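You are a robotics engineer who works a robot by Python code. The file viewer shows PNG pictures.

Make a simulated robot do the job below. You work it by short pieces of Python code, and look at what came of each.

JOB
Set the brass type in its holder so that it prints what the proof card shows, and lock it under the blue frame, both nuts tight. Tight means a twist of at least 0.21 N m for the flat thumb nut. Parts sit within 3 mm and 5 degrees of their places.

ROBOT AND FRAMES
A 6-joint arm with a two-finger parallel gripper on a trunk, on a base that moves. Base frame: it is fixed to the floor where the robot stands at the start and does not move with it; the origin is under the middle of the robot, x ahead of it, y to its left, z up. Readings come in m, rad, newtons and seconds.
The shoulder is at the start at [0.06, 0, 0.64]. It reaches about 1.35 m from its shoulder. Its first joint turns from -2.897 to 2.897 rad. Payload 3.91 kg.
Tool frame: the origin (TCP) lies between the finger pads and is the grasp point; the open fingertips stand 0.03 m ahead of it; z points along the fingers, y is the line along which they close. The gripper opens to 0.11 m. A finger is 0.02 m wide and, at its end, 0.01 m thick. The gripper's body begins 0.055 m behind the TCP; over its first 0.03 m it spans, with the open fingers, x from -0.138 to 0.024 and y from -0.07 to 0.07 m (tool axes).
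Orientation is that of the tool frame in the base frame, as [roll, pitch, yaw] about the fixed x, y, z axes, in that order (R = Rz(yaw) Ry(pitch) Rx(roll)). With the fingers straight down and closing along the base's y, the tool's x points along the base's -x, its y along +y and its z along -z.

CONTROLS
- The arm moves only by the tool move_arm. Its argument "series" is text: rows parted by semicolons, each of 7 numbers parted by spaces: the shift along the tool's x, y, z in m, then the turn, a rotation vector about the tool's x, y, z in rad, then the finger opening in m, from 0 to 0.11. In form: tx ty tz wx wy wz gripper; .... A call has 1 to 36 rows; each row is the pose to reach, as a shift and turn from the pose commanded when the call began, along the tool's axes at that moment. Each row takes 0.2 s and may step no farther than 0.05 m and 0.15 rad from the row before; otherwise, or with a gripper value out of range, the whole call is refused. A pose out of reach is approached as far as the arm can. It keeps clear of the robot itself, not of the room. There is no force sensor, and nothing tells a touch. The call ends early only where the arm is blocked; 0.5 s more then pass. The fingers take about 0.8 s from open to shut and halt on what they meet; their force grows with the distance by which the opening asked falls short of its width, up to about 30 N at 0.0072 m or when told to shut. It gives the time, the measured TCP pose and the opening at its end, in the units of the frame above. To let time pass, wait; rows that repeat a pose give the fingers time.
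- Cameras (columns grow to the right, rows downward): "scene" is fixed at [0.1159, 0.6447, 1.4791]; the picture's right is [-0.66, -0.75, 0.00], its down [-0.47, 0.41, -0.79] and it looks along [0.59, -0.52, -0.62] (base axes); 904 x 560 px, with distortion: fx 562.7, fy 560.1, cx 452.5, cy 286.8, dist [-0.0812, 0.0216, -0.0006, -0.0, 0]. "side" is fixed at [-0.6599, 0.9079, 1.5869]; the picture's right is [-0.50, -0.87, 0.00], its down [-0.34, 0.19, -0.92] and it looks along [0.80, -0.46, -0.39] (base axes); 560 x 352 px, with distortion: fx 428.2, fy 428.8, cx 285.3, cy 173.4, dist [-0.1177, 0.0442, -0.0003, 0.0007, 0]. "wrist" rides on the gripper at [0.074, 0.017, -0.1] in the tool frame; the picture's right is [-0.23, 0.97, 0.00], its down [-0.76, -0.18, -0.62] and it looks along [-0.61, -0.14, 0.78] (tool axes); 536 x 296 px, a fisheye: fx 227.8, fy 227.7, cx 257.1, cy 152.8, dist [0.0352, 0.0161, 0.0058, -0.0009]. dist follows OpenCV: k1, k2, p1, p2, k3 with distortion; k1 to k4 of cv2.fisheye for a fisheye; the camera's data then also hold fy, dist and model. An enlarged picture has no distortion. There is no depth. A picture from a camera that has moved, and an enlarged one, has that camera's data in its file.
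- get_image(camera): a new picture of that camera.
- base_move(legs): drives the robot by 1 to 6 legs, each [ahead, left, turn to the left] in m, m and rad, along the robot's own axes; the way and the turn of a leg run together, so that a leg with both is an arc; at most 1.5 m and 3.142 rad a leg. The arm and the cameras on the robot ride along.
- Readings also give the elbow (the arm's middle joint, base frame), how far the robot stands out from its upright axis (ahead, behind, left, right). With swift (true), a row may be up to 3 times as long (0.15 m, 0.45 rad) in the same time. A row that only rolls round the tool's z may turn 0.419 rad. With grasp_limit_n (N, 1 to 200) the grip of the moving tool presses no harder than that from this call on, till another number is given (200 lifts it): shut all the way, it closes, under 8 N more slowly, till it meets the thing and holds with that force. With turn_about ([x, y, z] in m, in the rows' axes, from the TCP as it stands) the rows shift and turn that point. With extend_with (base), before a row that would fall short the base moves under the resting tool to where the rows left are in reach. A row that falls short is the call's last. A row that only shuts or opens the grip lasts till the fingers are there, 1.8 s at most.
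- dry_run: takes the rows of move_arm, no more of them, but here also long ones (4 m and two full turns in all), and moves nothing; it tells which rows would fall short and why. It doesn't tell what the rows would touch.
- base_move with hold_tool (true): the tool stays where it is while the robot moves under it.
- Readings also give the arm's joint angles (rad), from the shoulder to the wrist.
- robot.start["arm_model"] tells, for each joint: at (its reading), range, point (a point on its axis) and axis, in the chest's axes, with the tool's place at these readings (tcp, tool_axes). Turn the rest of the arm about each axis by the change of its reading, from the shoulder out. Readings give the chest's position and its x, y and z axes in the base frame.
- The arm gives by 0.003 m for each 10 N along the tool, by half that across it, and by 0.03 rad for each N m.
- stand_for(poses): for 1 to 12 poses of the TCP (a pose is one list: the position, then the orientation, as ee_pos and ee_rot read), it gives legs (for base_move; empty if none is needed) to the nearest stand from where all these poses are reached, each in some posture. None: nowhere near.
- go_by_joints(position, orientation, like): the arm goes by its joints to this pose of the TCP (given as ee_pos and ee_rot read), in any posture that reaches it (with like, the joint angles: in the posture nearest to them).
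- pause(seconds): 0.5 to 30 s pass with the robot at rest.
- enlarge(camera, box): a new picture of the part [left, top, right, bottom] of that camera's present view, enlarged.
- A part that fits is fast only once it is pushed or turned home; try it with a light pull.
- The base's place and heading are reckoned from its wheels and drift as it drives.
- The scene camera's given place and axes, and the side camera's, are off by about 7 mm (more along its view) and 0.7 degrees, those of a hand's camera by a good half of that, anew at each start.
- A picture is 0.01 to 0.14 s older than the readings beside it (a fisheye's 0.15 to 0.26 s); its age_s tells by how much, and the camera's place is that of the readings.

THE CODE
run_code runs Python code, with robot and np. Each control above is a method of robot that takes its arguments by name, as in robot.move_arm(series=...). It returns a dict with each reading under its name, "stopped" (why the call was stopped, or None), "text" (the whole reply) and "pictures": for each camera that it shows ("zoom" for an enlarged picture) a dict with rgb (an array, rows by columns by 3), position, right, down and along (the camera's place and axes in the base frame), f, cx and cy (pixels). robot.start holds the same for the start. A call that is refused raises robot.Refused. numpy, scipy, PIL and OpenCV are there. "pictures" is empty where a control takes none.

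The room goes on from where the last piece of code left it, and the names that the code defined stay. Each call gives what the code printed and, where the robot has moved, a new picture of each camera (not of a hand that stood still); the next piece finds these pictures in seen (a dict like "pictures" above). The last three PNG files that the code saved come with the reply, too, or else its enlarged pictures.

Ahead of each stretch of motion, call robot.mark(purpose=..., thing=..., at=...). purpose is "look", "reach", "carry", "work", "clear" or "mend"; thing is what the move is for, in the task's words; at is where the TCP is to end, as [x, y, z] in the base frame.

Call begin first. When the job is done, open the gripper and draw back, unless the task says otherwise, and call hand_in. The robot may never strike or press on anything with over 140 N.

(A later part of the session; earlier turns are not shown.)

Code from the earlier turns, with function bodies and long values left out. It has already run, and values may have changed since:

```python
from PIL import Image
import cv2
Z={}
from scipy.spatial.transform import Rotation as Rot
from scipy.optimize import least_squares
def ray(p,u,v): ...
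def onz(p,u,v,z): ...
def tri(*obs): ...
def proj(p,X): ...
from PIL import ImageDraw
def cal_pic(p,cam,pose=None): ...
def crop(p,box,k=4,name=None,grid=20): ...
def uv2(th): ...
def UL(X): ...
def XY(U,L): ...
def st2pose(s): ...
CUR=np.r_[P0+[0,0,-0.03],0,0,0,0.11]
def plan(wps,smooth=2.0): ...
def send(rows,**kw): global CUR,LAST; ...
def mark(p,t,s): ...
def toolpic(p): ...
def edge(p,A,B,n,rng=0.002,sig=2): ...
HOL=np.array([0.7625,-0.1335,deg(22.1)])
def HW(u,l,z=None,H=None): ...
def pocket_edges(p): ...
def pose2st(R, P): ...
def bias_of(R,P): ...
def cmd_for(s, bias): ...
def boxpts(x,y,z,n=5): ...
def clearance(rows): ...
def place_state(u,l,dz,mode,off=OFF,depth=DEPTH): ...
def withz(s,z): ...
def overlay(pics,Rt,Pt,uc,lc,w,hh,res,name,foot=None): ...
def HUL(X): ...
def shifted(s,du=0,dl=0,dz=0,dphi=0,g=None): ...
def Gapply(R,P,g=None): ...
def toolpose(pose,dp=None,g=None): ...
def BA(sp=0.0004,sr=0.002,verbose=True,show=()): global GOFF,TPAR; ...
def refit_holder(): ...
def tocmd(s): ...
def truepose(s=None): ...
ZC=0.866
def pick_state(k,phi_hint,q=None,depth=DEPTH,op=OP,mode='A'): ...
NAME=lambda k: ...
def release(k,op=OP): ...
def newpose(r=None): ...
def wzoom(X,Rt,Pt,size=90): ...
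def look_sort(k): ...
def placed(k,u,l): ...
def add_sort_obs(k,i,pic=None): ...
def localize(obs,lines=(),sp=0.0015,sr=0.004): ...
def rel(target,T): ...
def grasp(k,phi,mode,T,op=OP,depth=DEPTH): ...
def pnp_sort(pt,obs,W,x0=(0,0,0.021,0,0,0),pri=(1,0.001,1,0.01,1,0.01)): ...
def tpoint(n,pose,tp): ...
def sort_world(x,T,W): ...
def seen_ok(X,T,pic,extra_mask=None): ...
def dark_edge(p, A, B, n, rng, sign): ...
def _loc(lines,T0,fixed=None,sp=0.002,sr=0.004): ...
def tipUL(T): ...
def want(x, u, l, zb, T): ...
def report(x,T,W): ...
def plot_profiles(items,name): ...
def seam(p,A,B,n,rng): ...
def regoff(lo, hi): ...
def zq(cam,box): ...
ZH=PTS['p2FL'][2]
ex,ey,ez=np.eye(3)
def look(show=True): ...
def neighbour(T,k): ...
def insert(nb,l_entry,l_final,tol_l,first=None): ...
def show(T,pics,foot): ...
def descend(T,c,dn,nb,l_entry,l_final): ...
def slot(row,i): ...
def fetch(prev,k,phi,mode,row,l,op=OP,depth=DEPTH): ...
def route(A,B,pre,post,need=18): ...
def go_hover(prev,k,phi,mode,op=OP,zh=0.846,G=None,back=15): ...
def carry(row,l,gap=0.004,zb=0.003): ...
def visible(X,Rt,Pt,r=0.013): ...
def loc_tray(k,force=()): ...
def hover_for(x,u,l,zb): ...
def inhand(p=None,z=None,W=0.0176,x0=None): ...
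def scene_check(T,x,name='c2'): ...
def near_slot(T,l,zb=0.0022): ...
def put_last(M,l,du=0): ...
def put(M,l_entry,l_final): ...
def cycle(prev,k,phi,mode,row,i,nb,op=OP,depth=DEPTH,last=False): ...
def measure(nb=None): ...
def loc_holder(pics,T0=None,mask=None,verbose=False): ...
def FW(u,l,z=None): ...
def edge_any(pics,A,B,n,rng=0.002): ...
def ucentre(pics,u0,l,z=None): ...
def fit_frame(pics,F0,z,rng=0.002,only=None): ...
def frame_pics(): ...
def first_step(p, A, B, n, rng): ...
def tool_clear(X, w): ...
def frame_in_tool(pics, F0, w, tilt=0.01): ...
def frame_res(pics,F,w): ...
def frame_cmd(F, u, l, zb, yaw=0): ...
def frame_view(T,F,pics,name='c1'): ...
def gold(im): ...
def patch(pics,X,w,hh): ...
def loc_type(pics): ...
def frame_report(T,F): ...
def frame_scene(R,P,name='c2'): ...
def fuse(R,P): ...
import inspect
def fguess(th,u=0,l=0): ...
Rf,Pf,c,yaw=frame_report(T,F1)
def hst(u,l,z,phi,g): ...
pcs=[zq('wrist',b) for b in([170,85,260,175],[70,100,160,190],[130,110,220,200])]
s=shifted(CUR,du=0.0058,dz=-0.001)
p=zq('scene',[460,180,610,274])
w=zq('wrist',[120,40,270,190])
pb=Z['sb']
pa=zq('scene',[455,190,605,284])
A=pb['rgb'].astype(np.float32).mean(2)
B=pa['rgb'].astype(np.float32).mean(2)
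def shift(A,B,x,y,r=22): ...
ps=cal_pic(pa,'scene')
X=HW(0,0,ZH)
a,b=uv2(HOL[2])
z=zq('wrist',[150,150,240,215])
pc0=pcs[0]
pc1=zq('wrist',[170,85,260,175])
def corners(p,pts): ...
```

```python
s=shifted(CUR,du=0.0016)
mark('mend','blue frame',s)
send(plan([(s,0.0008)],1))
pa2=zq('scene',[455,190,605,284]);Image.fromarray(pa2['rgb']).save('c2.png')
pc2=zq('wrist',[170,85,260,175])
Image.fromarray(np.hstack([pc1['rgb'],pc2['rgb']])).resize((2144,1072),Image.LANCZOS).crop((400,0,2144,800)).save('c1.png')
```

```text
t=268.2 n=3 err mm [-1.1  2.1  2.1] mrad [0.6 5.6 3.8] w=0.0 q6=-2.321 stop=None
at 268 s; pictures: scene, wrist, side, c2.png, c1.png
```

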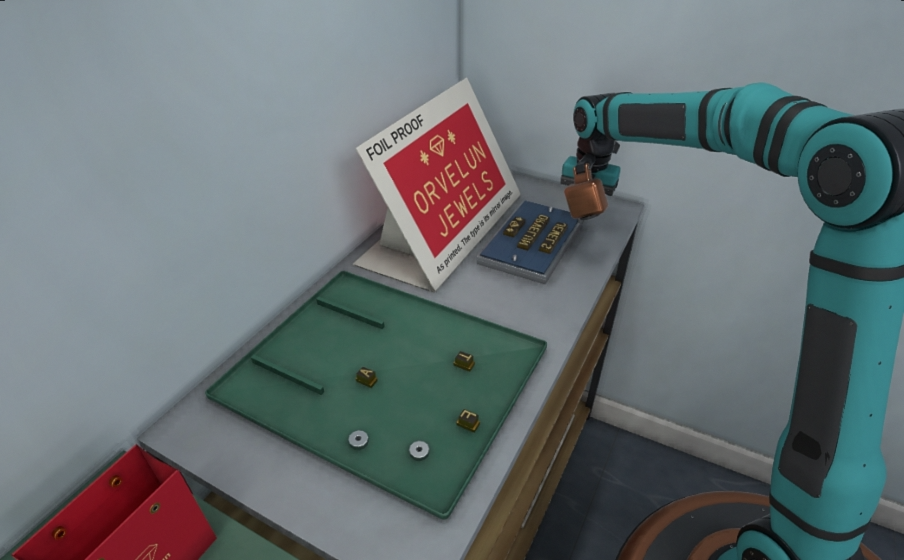

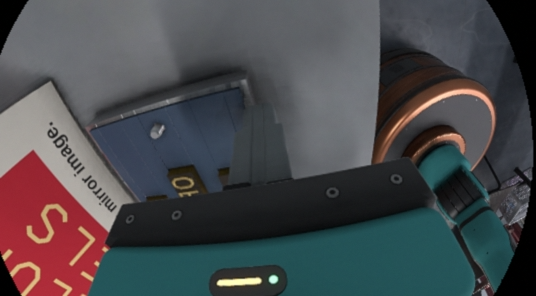

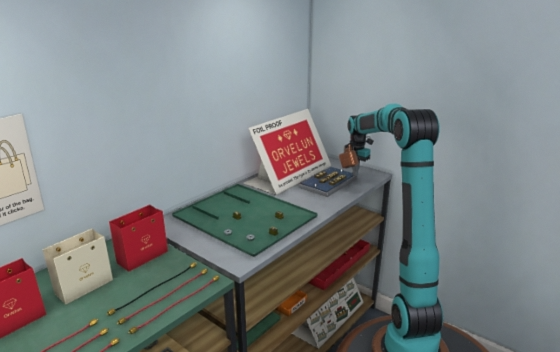

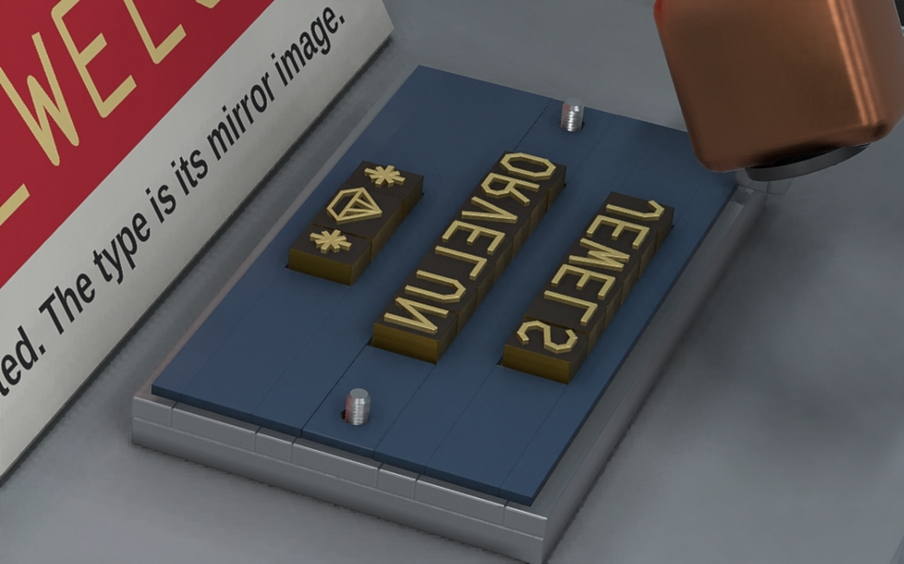

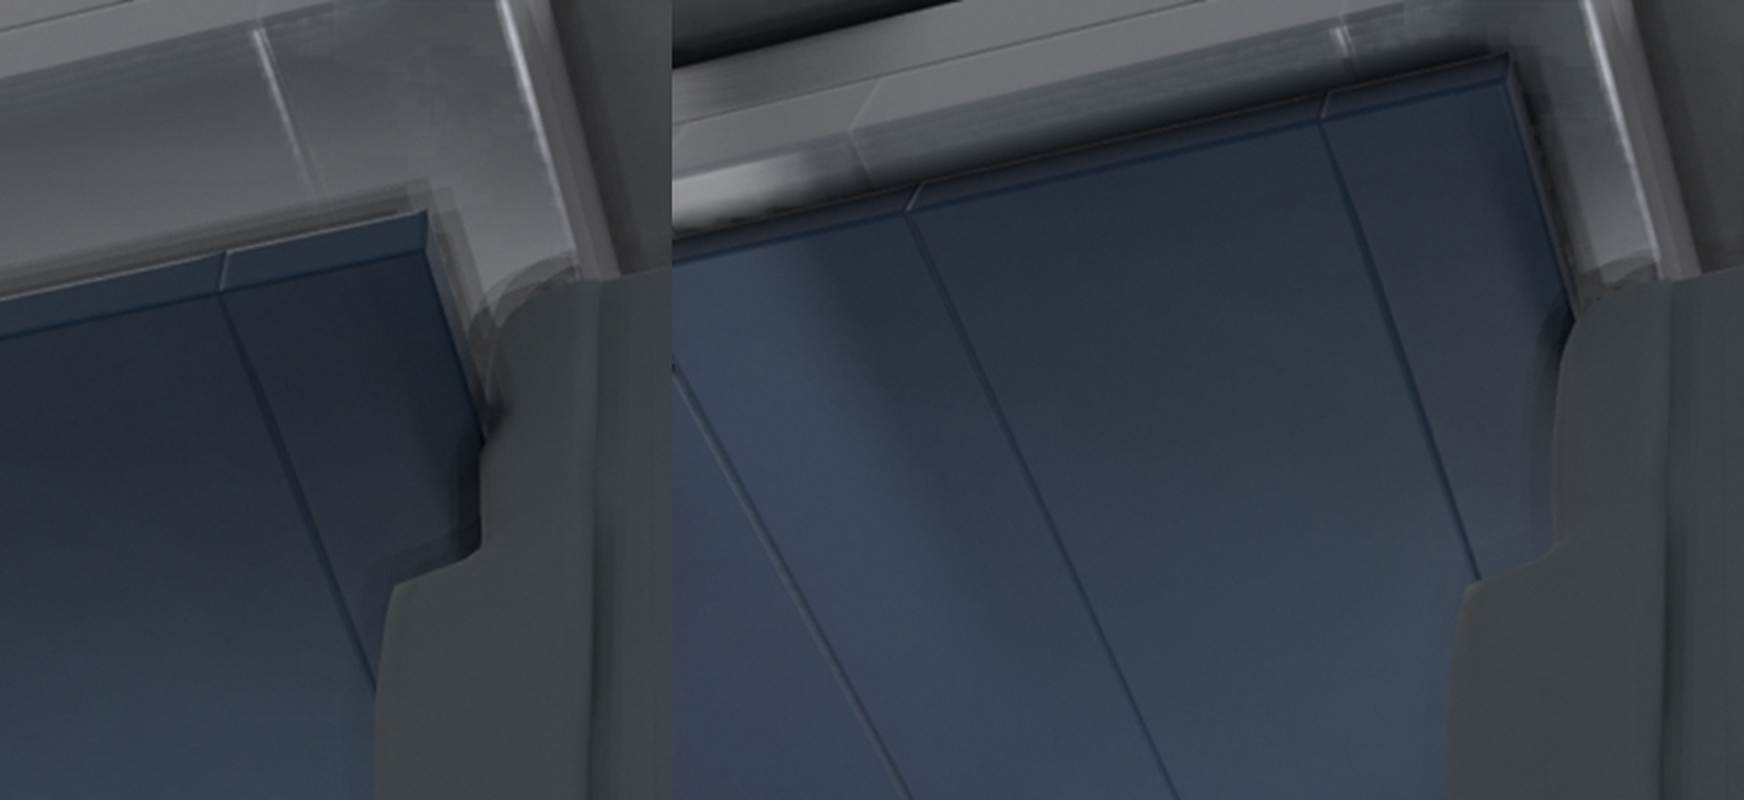

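```python
for l in (0.1059,-0.1059):
    for z in (0.006,0.014):
        o=[]
        for ph in np.radians(np.arange(-175,170,5)):
            c=clearance([np.r_[HW(0,l,ZH+z),ph,0,0,0.04]]);o.append((round(np.degrees(ph)),c['card'],c['right']))
        o=np.array(o);print(l,z,'card min',o[o[:,1].argmin()],'right min',o[o[:,2].argmin()],'card<20',o[o[:,1]<20,0],'right<20',o[o[:,2]<20,0])
zs=zq('scene',[340,415,440,477]);Image.fromarray(zs['rgb']).save('c1.png');Z['nuts']=zs
z2=zq('scene',[545,130,645,230]);Image.fromarray(z2['rgb']).save('c2.png')
z3=zq('wrist',[120,95,195,170]);Image.fromarray(z3['rgb']).save('c3.png')
```

```text
0.1059 0.006 card min [-10   4 294] right min [-100   74  229] card<20 [-30 -25 -20 -15 -10  -5   0   5  10  15  20  25  30  35] right<20 []
0.1059 0.014 card min [-10   8 294] right min [-100   77  229] card<20 [-25 -20 -15 -10  -5   0   5  10  15] right<20 []
-0.1059 0.006 card min [-5  4 92] right min [-100   74   17] card<20 [-30 -25 -20 -15 -10  -5   0   5  10  15  20  25  30  35] right<20 [-105 -100  -95  -90  -85]
-0.1059 0.014 card min [-5  8 92] right min [-100   78   17] card<20 [-25 -20 -15 -10  -5   0   5  10  15] right<20 [-105 -100  -95  -90  -85]
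at 268 s; pictures: c1.png, c2.png, c3.png
```

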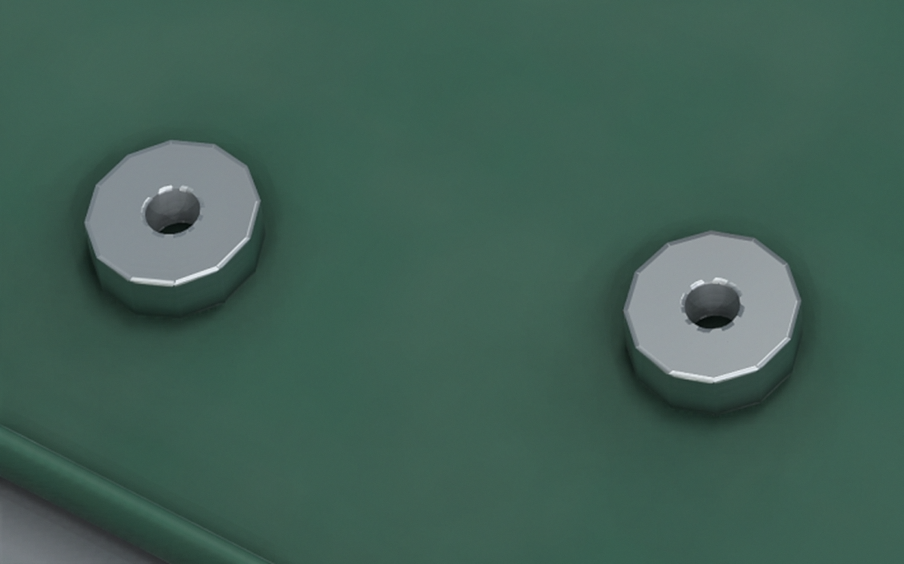

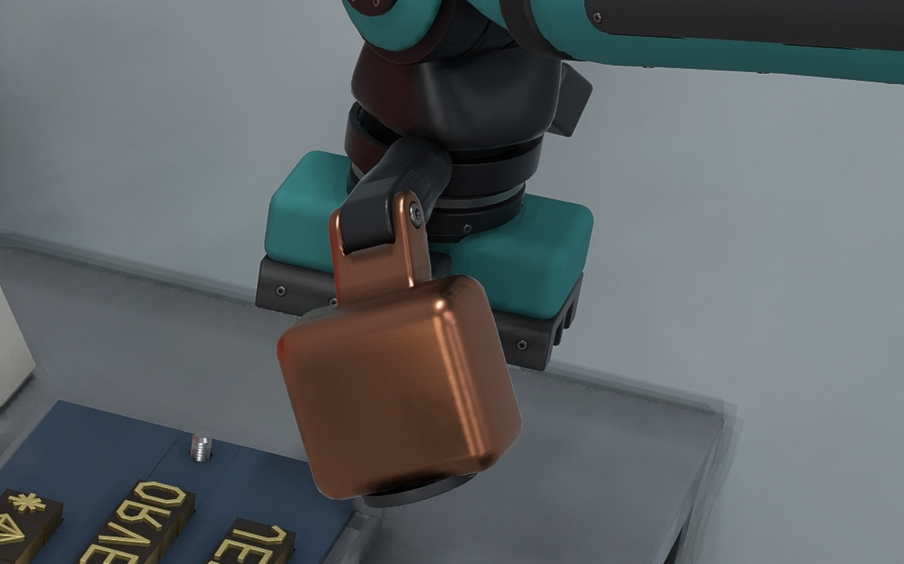

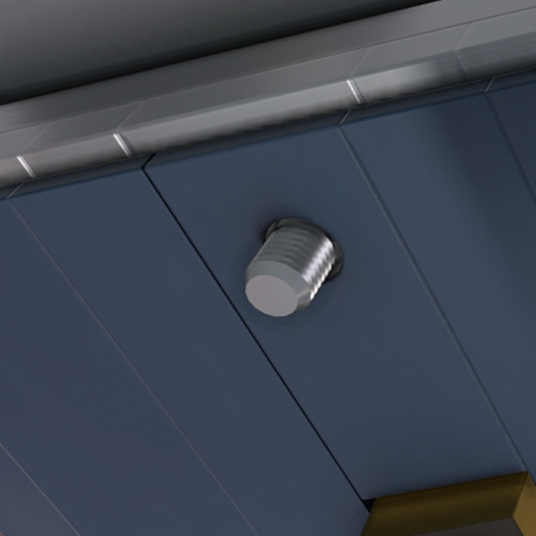

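```python
zsd=zq('side',[318,118,398,178]);crop(zsd,[0,0,zsd['rgb'].shape[1],zsd['rgb'].shape[0]],2,'c1',50)
crop(z2,[230,150,630,530],3,'c2',20)
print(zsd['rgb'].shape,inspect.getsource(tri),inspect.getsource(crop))
```

```text
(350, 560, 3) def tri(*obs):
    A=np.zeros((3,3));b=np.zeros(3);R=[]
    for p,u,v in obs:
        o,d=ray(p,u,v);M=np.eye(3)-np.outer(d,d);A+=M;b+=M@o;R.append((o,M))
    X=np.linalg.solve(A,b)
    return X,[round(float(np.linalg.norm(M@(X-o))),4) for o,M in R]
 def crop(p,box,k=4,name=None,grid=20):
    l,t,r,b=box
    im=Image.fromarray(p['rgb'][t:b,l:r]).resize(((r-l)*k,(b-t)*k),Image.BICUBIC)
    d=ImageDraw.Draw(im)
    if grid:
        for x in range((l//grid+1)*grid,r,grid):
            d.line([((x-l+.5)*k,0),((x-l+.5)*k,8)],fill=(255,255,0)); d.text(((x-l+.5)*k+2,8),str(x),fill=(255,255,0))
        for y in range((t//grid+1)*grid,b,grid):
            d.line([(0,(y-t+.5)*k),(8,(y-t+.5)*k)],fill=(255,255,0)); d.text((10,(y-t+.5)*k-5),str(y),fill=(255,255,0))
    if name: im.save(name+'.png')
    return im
at 268 s; pictures: c1.png, c2.png
```

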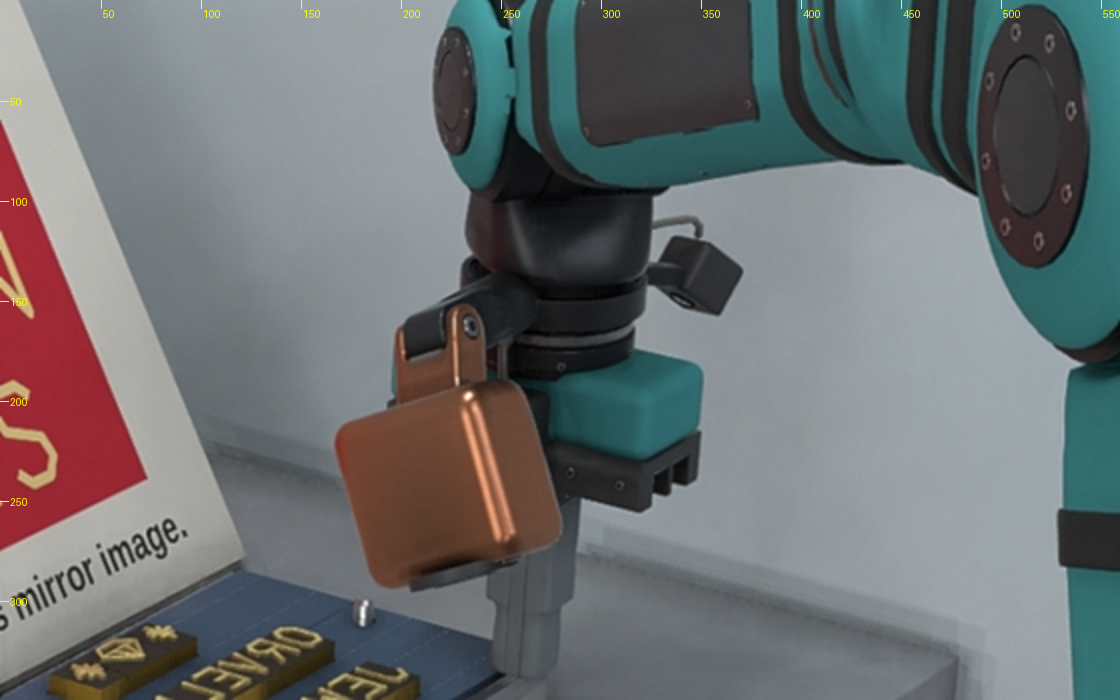

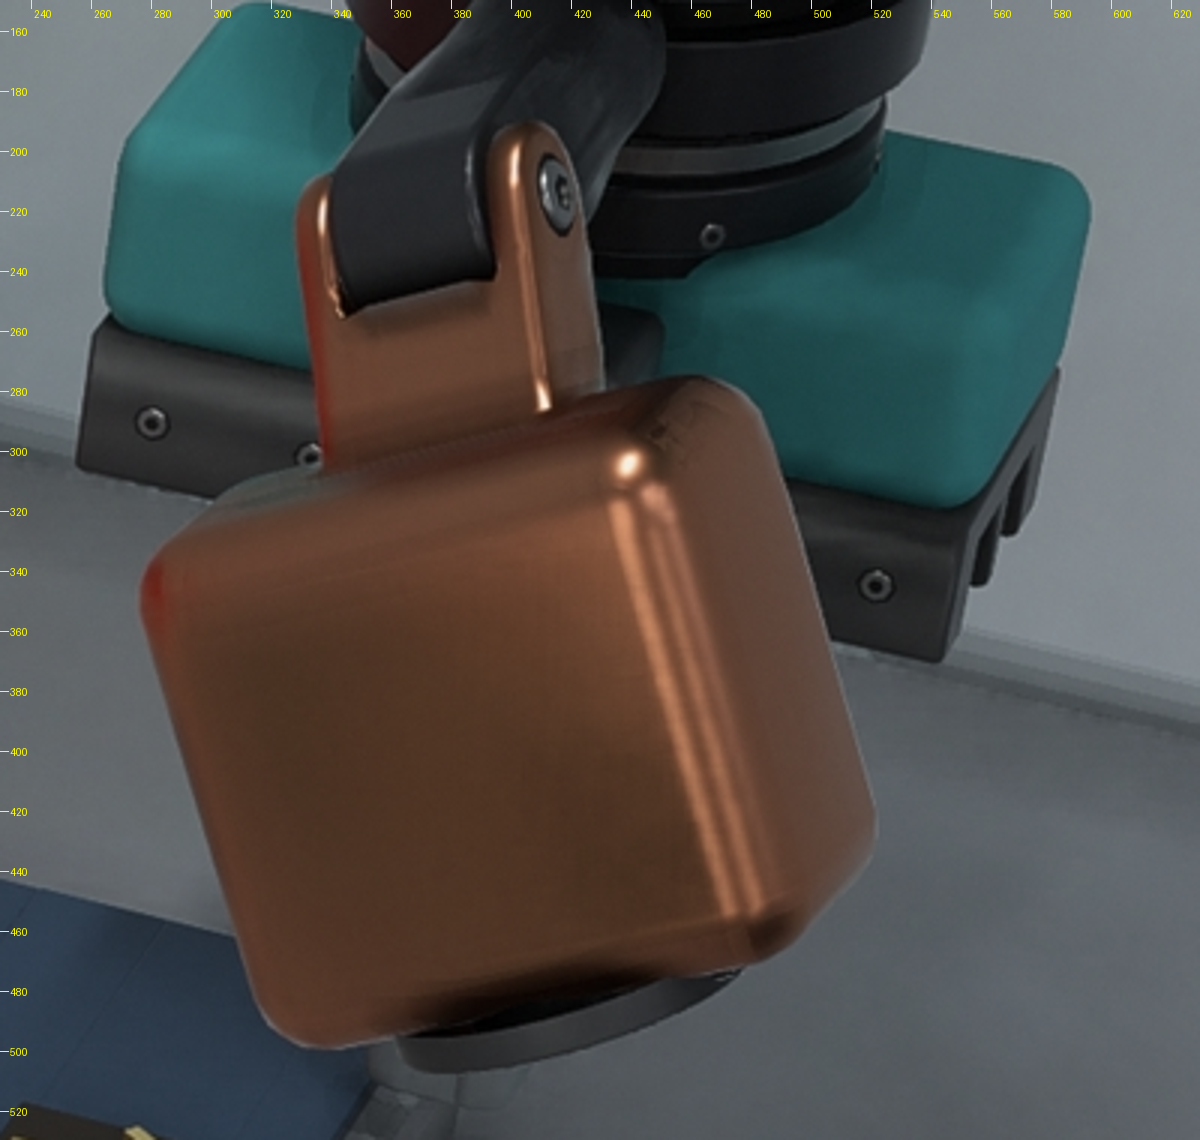

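```python
ps=cal_pic(z2,'scene');pd=cal_pic(zsd,'side');Tt=truepose()
CC=[]
for n,a_,b_ in [('top outer near',(439,304),(234,197.5)),('top outer far',(281,345),(169,218)),('bot outer near',(482,462),(256,273)),('bot outer far',(325,492),(190,290)),('bot inner near',(518,430),(279,265)),('screw',(416,214),(235,162.5)),('rail screw',(521,345),(309.5,242.5)),('rail corner',(543,369),(321,255))]:
    X,e=tri((ps,*a_),(pd,*b_));Y=Tt[0].T@(X-Tt[1]);print(n,(Y*1000).round(1),'r',round(np.hypot(*Y[:2])*1000,1),e);CC.append(Y)
```

```text
top outer near [-121.1   34.2 -125.8] r 125.9 [0.0003, 0.0003]
top outer far [-124.2  -16.1  -99.2] r 125.3 [0.0004, 0.0004]
bot outer near [-127.8   59.4  -75.9] r 141.0 [0.0009, 0.0009]
bot outer far [-130.5    8.5  -50.9] r 130.8 [0.0006, 0.0006]
bot inner near [-103.5   64.7  -76.4] r 122.0 [0.0002, 0.0002]
screw [ -86.3   14.  -138.3] r 87.4 [0.0002, 0.0002]
rail screw [-22.1  46.  -64.6] r 51.0 [0.0003, 0.0003]
rail corner [-20.   55.2 -56.1] r 58.7 [0.0005, 0.0005]
at 268 s; pictures: none, as the robot has not moved
```

```python
zc=zq('scene',[300,65,660,300]);zd=zq('side',[225,100,385,200])
pc_=cal_pic(zc,'scene');pd_=cal_pic(zd,'side')
def cardpt(L,z): return np.r_[XY(0.757+0.563*(z-0.801),L)[:2],z] if True else None
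ims=[]
for p,nm in((pc_,'c1'),(pd_,'c2')):
    k=2;im=Image.fromarray(p['rgb']).resize((p['rgb'].shape[1]*k,p['rgb'].shape[0]*k),Image.BICUBIC);d=ImageDraw.Draw(im)
    for x in range(0,p['rgb'].shape[1],50): d.text((x*k,0),str(x),fill=(255,255,0));d.line([x*k,0,x*k,8],fill=(255,255,0))
    for y in range(0,p['rgb'].shape[0],50): d.text((10,y*k),str(y),fill=(255,255,0));d.line([0,y*k,8,y*k],fill=(255,255,0))
    im.save(nm+'.png')
```

```text
at 268 s; pictures: c1.png, c2.png
```

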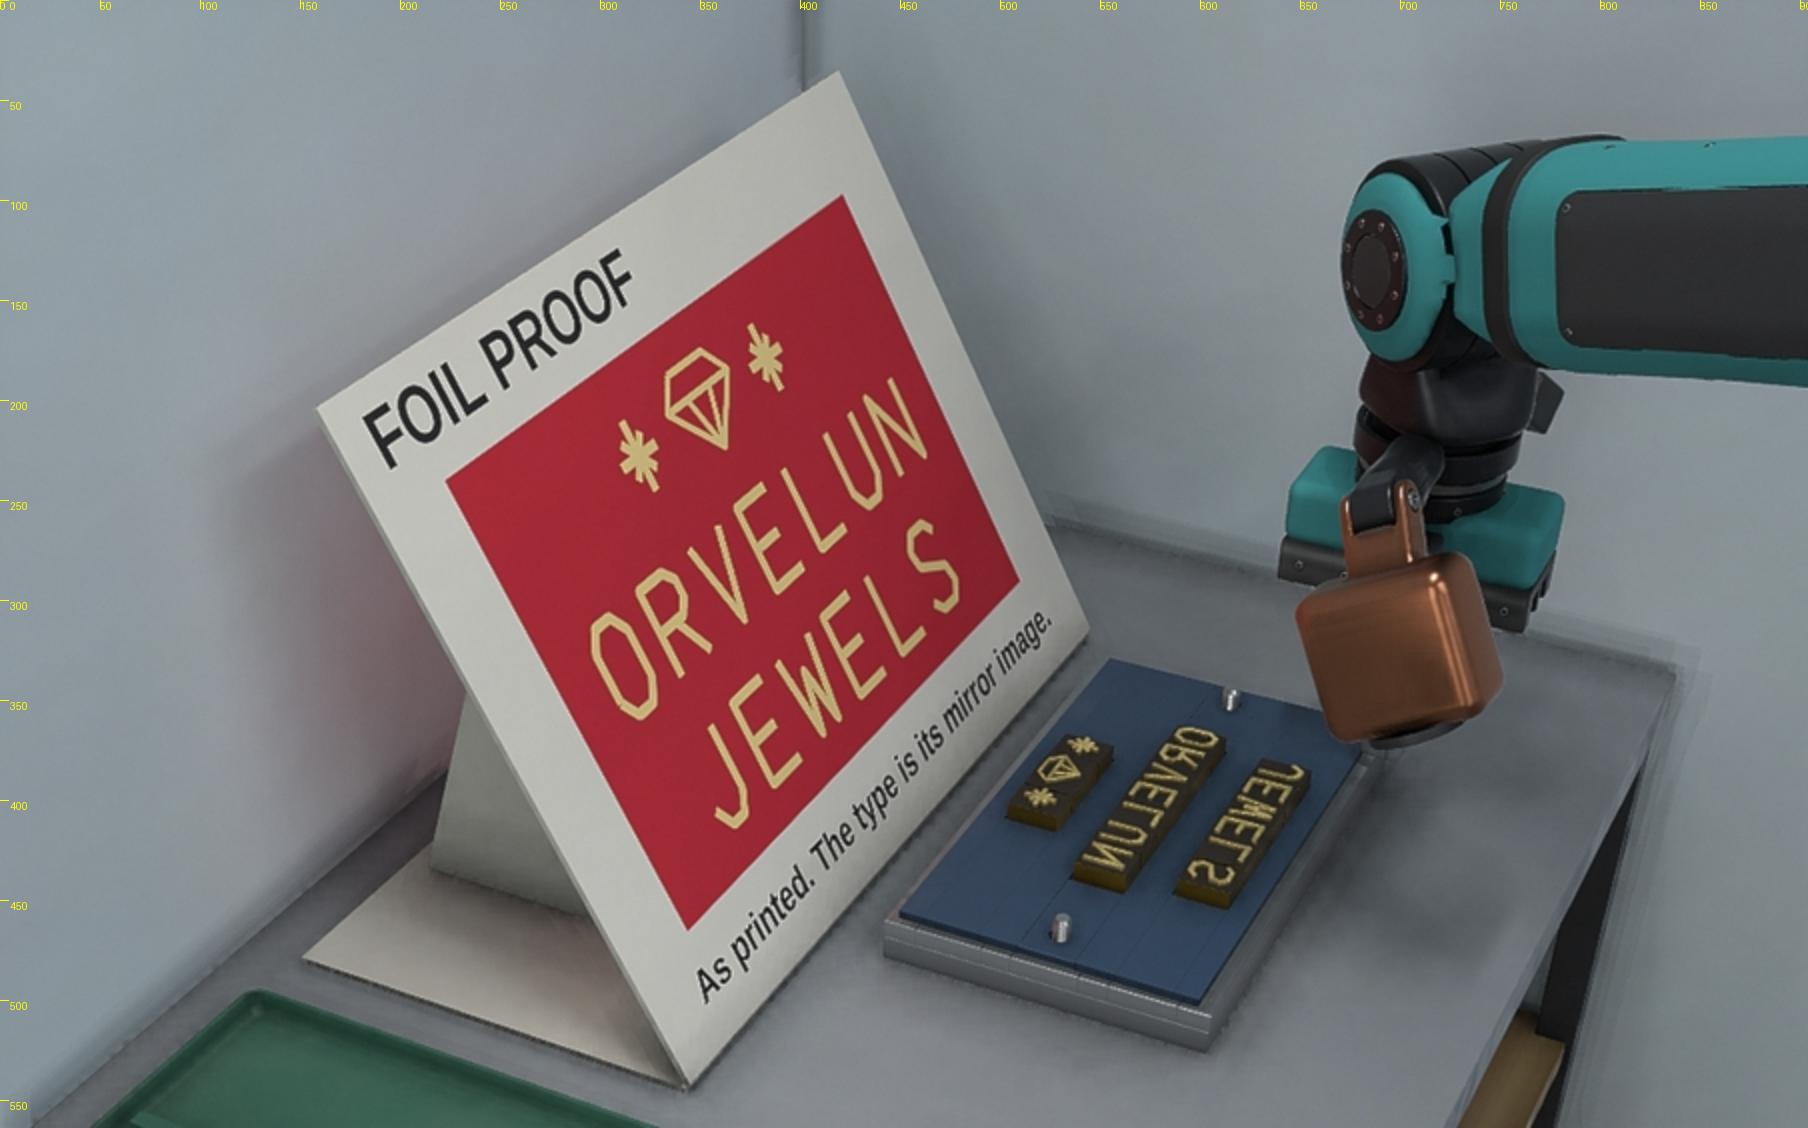

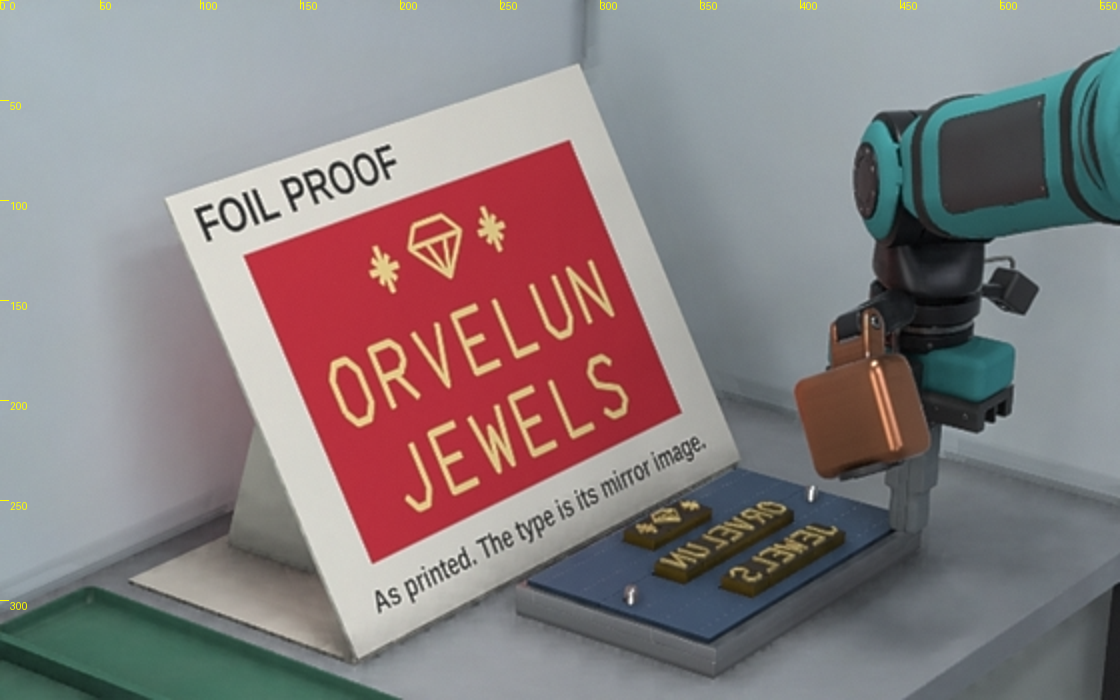

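```python
for n,a_,b_ in [('red TL',(446,481),(244,256)),('red TR',(843,194),(571,140)),('red BR',(1020,581),(682,412)),('red BL',(688,931),(372,564))]:
    X,e=tri((pc_,a_[0]/2-.25,a_[1]/2-.25),(pd_,b_[0]/2-.25,b_[1]/2-.25));u=UL(X[None])[0];print(n,X.round(4),u.round(4),'model U',round(0.757+0.563*(X[2]-0.801),4),e)
# nuts
pn=cal_pic(Z['nuts'],'scene')
crop(Z['nuts'],[70,125,285,335],5,'c1',20);crop(Z['nuts'],[605,215,820,425],5,'c2',20)
zs1=zq('scene',[500,245,530,270]);Z['st1']=zs1;zs2=zq('scene',[536,197,566,222]);Z['st2']=zs2
Image.fromarray(np.hstack([zs1['rgb'][:,200:700],zs2['rgb'][:,200:700]])).save('c3.png')
```

```text
red TL [0.8981 0.1387 1.0228] [ 0.8841 -0.2102] model U 0.8819 [0.0002, 0.0002]
red TR [ 1.0238 -0.1778  1.0213] [ 0.8812 -0.5507] model U 0.881 [0.0003, 0.0003]
red BR [ 0.9236 -0.2101  0.8473] [ 0.7763 -0.5428] model U 0.7831 [0.0006, 0.0006]
red BL [0.8012 0.1034 0.8477] [ 0.781  -0.2063] model U 0.7833 [0.0002, 0.0002]
at 268 s; pictures: c1.png, c2.png, c3.png
```

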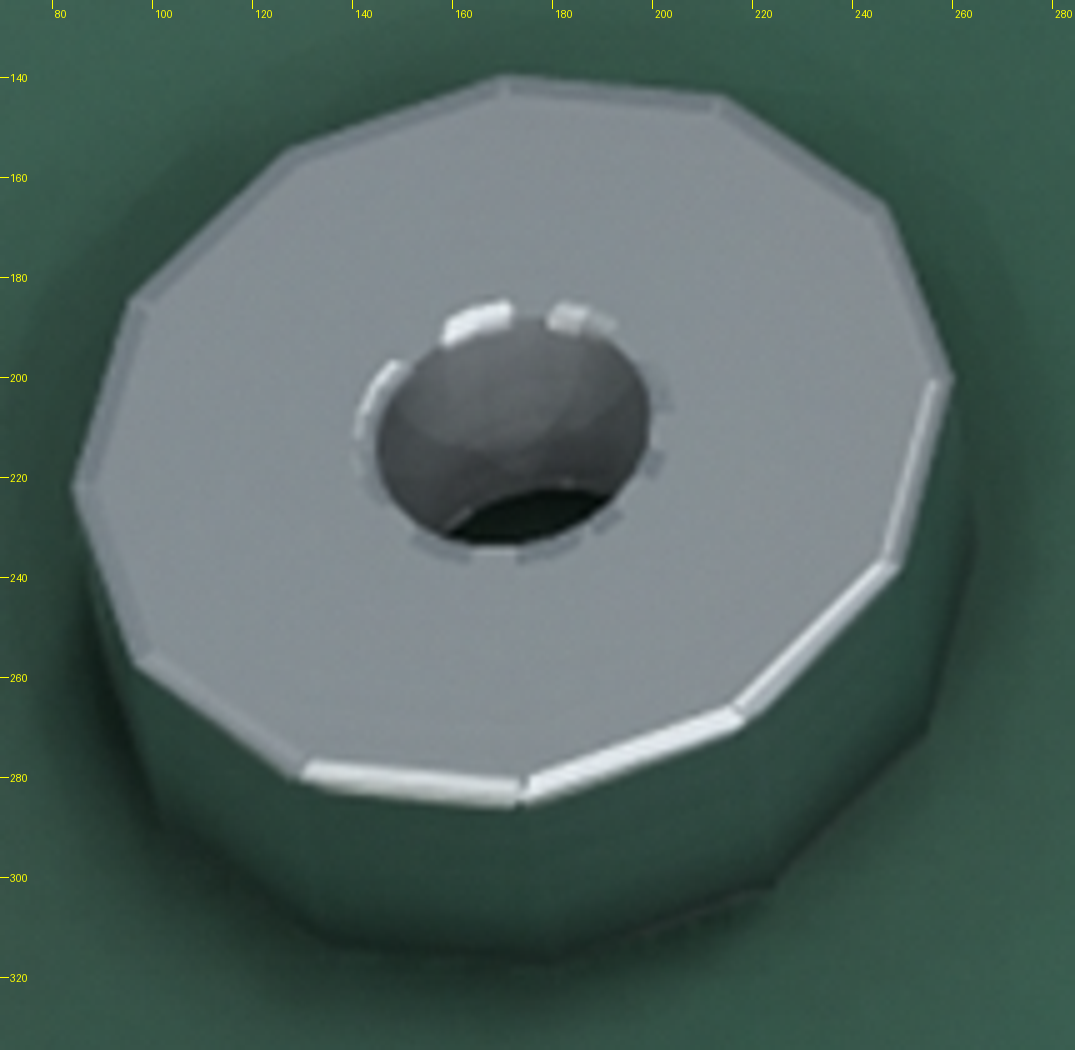

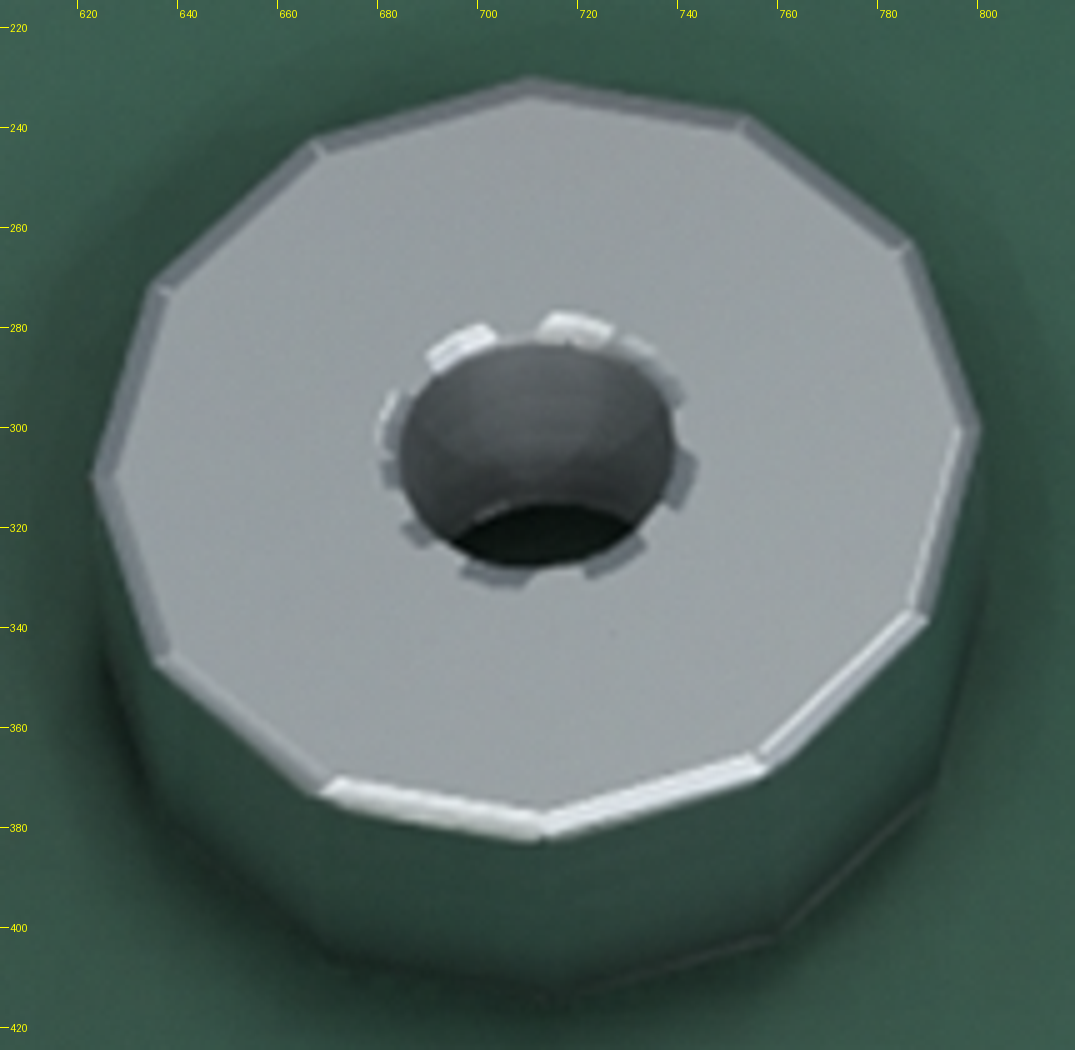

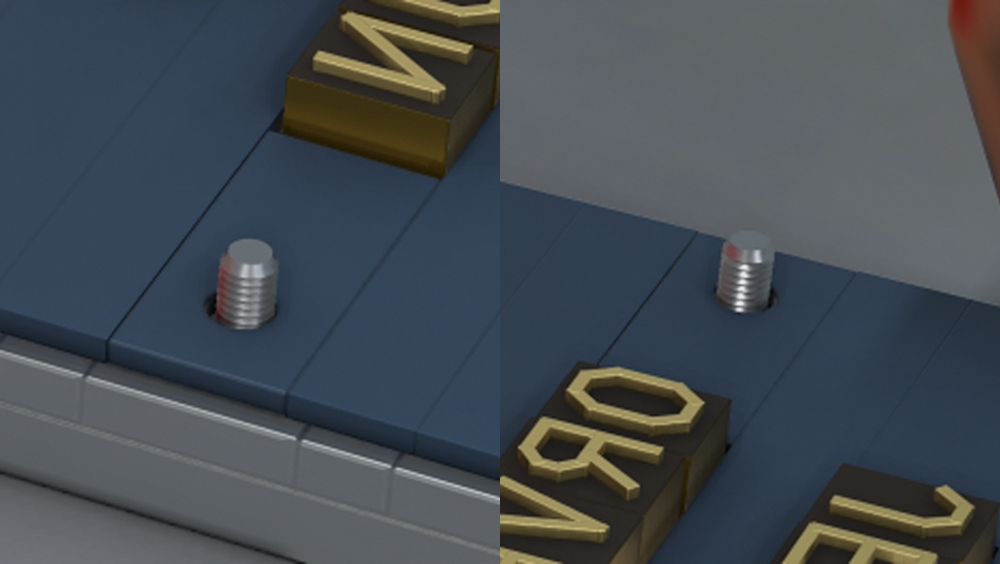

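```python
def poly_fit(P):
    z=P[:,0]+1j*P[:,1];c=z.mean();w=z-c
    ang=np.angle(np.sum((w/abs(w))**12))/12
    return np.array([c.real,c.imag]),abs(w).mean(),ang,np.std(abs(w))
NUT={}
for k,o,pts in((2,(70,125),[(505,74),(725,95),(886,202),(953,378),(901,572),(742,722),(524,806),(298,782),(135,664),(72,488),(130,298),(289,148)]),(1,(605,215),[(530,75),(750,116),(912,243),(980,428),(928,622),(768,773),(545,842),(318,797),(157,664),(92,477),(152,287),(313,141)])):
    q=np.array(pts)/5-.5+o;P=np.array([onz(pn,*x,0.8130) for x in q]);c,r,ang,sd=poly_fit(P);NUT[k]=(c,ang);print(k,c.round(4),'R mm',round(r*1000,2),'AF',round(2000*r*np.cos(np.pi/12),2),'corner dir deg',round(np.degrees(ang),1),sd)
# height of nut
X=onz(pn,768/5+604.5,773/5+214.5,0.8130)
for h in (0.008,0.009,0.01,0.011): print(h,((proj(pn,X-[0,0,h])[0]-[604.5,214.5])*5).round())
# studs
for nm,l,top,base in(('st1',0.1059,(450,252),(445,309)),('st2',-0.1059,(449,242),(444,296))):
    p=cal_pic(Z[nm],'scene')
    for z in (0.004,0.012,0.013,0.014,0.015): print(nm,z,HUL(onz(p,*top,ZH+z))[0].round(4),HUL(onz(p,*base,ZH+z))[0].round(4))
```

```text
2 [0.5717 0.4334] R mm 14.05 AF 27.14 corner dir deg -2.1 6.864416243790987e-05
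1 [0.5013 0.3788] R mm 14.0 AF 27.04 corner dir deg -7.0 8.957888852149499e-05
0.008 [776. 923.]
0.009 [777. 942.]
0.01 [778. 961.]
0.011 [779. 979.]
st1 0.004 [0.0044 0.0932 0.004 ] [-0.      0.1057  0.004 ]
st1 0.012 [0.0006 0.1039 0.012 ] [-0.0038  0.1162  0.012 ]
st1 0.013 [0.0001 0.1052 0.013 ] [-0.0042  0.1175  0.013 ]
st1 0.014 [-0.0003  0.1065  0.014 ] [-0.0047  0.1188  0.014 ]
st1 0.015 [-0.0008  0.1079  0.015 ] [-0.0052  0.1201  0.015 ]
st2 0.004 [ 0.0044 -0.1213  0.004 ] [-0.0003 -0.1058  0.004 ]
st2 0.012 [ 0.0006 -0.108   0.012 ] [-0.0041 -0.0927  0.012 ]
st2 0.013 [ 0.0001 -0.1064  0.013 ] [-0.0045 -0.0911  0.013 ]
st2 0.014 [-0.0004 -0.1047  0.014 ] [-0.005  -0.0895  0.014 ]
st2 0.015 [-0.0008 -0.1031  0.015 ] [-0.0054 -0.0878  0.015 ]
at 268 s; pictures: none, as the robot has not moved
```

```python
ZN=0.8132
def nut_state(k,phi0,z,g):
    c,ang=NUT[k];ph=ang+np.pi/12;ph+=np.round((phi0-ph)/(np.pi/6))*np.pi/6
    return np.r_[c,z,ph,0,0,g]
tN=nut_state(1,np.radians(130),ZN+0.012,0.046);sN=tocmd(tN)
A_=shifted(withz(CUR,ZC),du=-0.003,dl=0.01,g=0.004);B_=withz(sN,ZC)
rows,c=route(A_,B_,[(shifted(CUR,du=-0.002,dz=0.012),0.015),(A_,0.03)],[(sN,0.02)])
print(np.degrees(tN[3]),np.c_[HUL(rows[:6,:3])*1000].round(1))
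mark('reach','flat thumb nut',withz(sN,0.8055))
send(rows)
Tt=truepose();zn=wzoom(np.r_[NUT[1][0],ZN],*Tt);crop(zn,[0,0,536,536],2,'c1',50)
```

```text
21 rows, bow 0 {'card': 143, 'back': 313, 'right': 79}
127.96558087569277 [[-77.6 -99.4   9. ]
 [-78.9 -96.   24.1]
 [-79.1 -77.4  40.8]
 [-77.7 -40.2  46.4]
 [-75.7   3.8  46.4]
 [-73.7  47.9  46.4]]
t=273.8 n=21 err mm [-1.2  1.2  1.4] mrad [-4.2 -1.1 -3. ] w=0.046 q6=-1.517 stop=None
at 274 s; pictures: scene, wrist, side, c1.png
```

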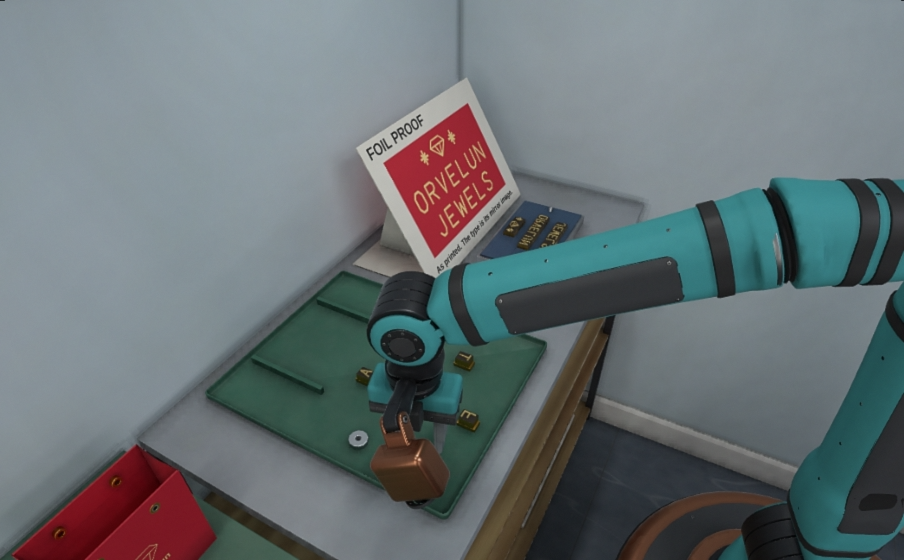

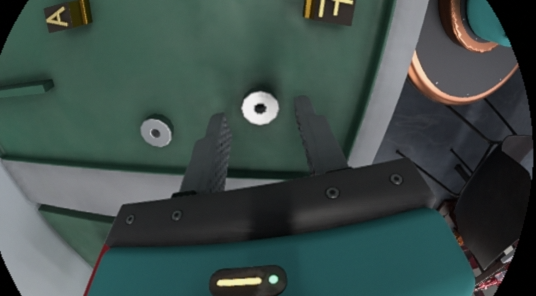

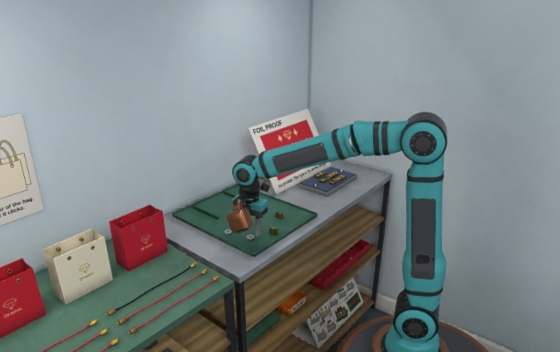

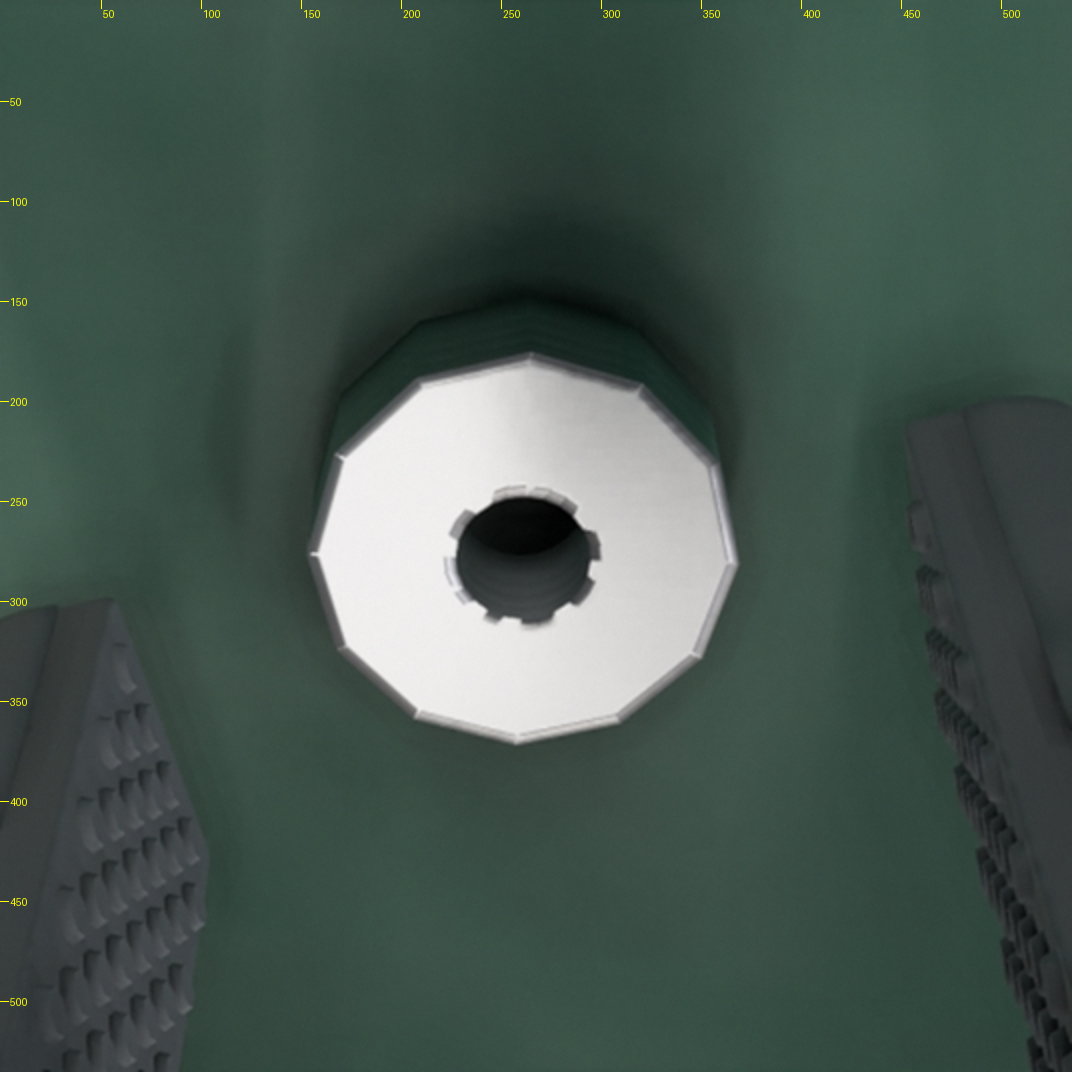

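```python
RN=0.0140
def nut_corners(x,r=RN):
    t=x[3]+np.arange(12)*np.pi/6;R=Rot.from_rotvec([x[4],x[5],0]).as_matrix() if len(x)>4 else np.eye(3)
    return x[:3]+np.stack([r*np.cos(t),r*np.sin(t),0*t],1)@R.T
def nut_manual(p,pts,x0,tilt=False):
    p=toolpic(p);pts=np.array(pts,float);x=np.array(x0,float)
    for it in range(3):
        q=proj(p,nut_corners(x));sh=pts.mean(0)-q.mean(0) if len(pts)==12 else 0
        idx=[np.argmin(np.linalg.norm(q+sh-v,axis=1)) for v in pts]
        sol=least_squares(lambda y:(proj(p,nut_corners(y))[idx]-pts).ravel(),x,x_scale=0.001);x=sol.x
    print('nut in tool mm',(x[:3]*1000).round(2),'corner deg',round(np.degrees(x[3])%30,1),'tilt',np.round(x[4:]*1000,1),'rms',round(np.sqrt(np.mean(sol.fun**2)),2));return x
pts=np.array([(532,352),(643,384),(720,463),(738,564),(701,657),(619,723),(516,745),(414,718),(339,650),(309,553),(336,455),(418,380)])/2-.5
xn=nut_manual(zn,pts,[0,0,0.044,np.pi/12]);nut_manual(zn,pts,[0,0,0.044,np.pi/12,0,0])
print((Tt[0].T@(np.r_[NUT[1][0],0.813]-Tt[1])*1000).round(2))
from scipy.ndimage import map_coordinates,gaussian_filter1d
def nut_auto(p,x0,w=None,rngs=(0.002,0.0008,0.0005),fixz=None,quiet=False):
    p=toolpic(p);G=p['rgb'].astype(float);x=np.array(x0[:4],float)
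    for rng in rngs:
        C=nut_corners(x);L=[]
        for i in range(12):
            A_,B_=C[i],C[(i+1)%12];M=(A_+B_)/2;n=(M-x[:3]);n/=np.linalg.norm(n)
            if w is not None and abs(M[1])>w/2-0.0025 and abs(M[0])<0.0105: continue
            for f0,f1 in((0.15,0.5),(0.5,0.85)):
                ds=np.arange(-rng-0.0003,rng+0.00031,0.00003);fs=np.linspace(f0,f1,8)
                X=(A_[None,None]+(B_-A_)*fs[:,None,None]+n*ds[None,:,None]).reshape(-1,3)
                if w is not None and not tool_clear(X[[len(ds)//2,-len(ds)//2]],w).all(): continue
                q=proj(p,X);pr=np.stack([map_coordinates(G[...,c],[q[:,1],q[:,0]],order=1).reshape(8,-1).mean(0) for c in range(3)])
                g=np.linalg.norm(gaussian_filter1d(pr,2,axis=1,order=1),axis=0);g[:10]=0;g[-10:]=0
                pk=[j for j in range(11,len(g)-11) if g[j]>=g[j-1] and g[j]>g[j+1] and g[j]>0.22*g.max() and g[j]>0.6]
                if not pk: continue
                j=pk[-1];dj=(g[j-1]-g[j+1])/(2*(g[j-1]-2*g[j]+g[j+1]));Y=A_+(B_-A_)*(f0+f1)/2+n*(ds[j]+dj*0.00003);L.append((i,Y))
        o=p['position']
        def f(y):
            r=[]
            for i,Y in L:
                d=Y-o;Yz=o+d*(y[2]-o[2])/d[2];t=y[3]+(i+.5)*np.pi/6;r.append(((Yz-y[:3])@[np.cos(t),np.sin(t),0]-RN*np.cos(np.pi/12))/0.00006)
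            if fixz is not None: r.append((y[2]-fixz)/0.0001)
            return r
        sol=least_squares(f,x,x_scale=0.001,loss='cauchy',f_scale=1.5);x=sol.x
    if not quiet: print('nut in tool mm',(x[:3]*1000).round(2),'corner deg',round(np.degrees(x[3])%30,1),'n',len(L),'mad mm',round(np.median(np.abs(sol.fun))*0.06,3))
    return x
xa=nut_auto(zn,[0,0,0.0435,np.pi/12],0.046)
```

```text
nut in tool mm [ 0.07 -0.63 42.82] corner deg 14.9 tilt [] rms 0.38
nut in tool mm [-0.09 -0.66 43.15] corner deg 15.0 tilt [ 7.2 -8.3] rms 0.32
[ 0.   0.  42.2]
nut in tool mm [ 0.45 -0.6  42.18] corner deg 14.8 n 24 mad mm 0.007
at 274 s; pictures: none, as the robot has not moved
```

```python
def toolshift(s,dx=0,dy=0,dz=0,dphi=0,g=None):
    R,P=st2pose(s);o=s.copy();o[:3]+=R@[dx,dy,0];o[2]+=dz;o[3]+=dphi
    if g is not None:o[6]=g
    return o
s=toolshift(CUR,0.0003,-0.0006,-0.0193,g=0.040)
mark('reach','flat thumb nut',s)
rows=plan([(s,0.009)],1.5);sc=s.copy();sc[6]=0
send(np.vstack([rows,s,sc]),grasp_limit_n=20)
zn=zq('wrist',[215,70,305,160]);crop(zn,[0,0,536,536],2,'c1',50)
xa=nut_auto(zn,[0,0,0.023,np.pi/12],LAST['width'])
```

```text
t=276.1 n=6 err mm [-0.4  1.4  0.1] mrad [-2.6  0.2 -3. ] w=0.0261 q6=-1.518 stop=None
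nut in tool mm [ 0.32  0.08 22.71] corner deg 15.2 n 12 mad mm 0.036
at 276 s; pictures: scene, wrist, side, c1.png
```

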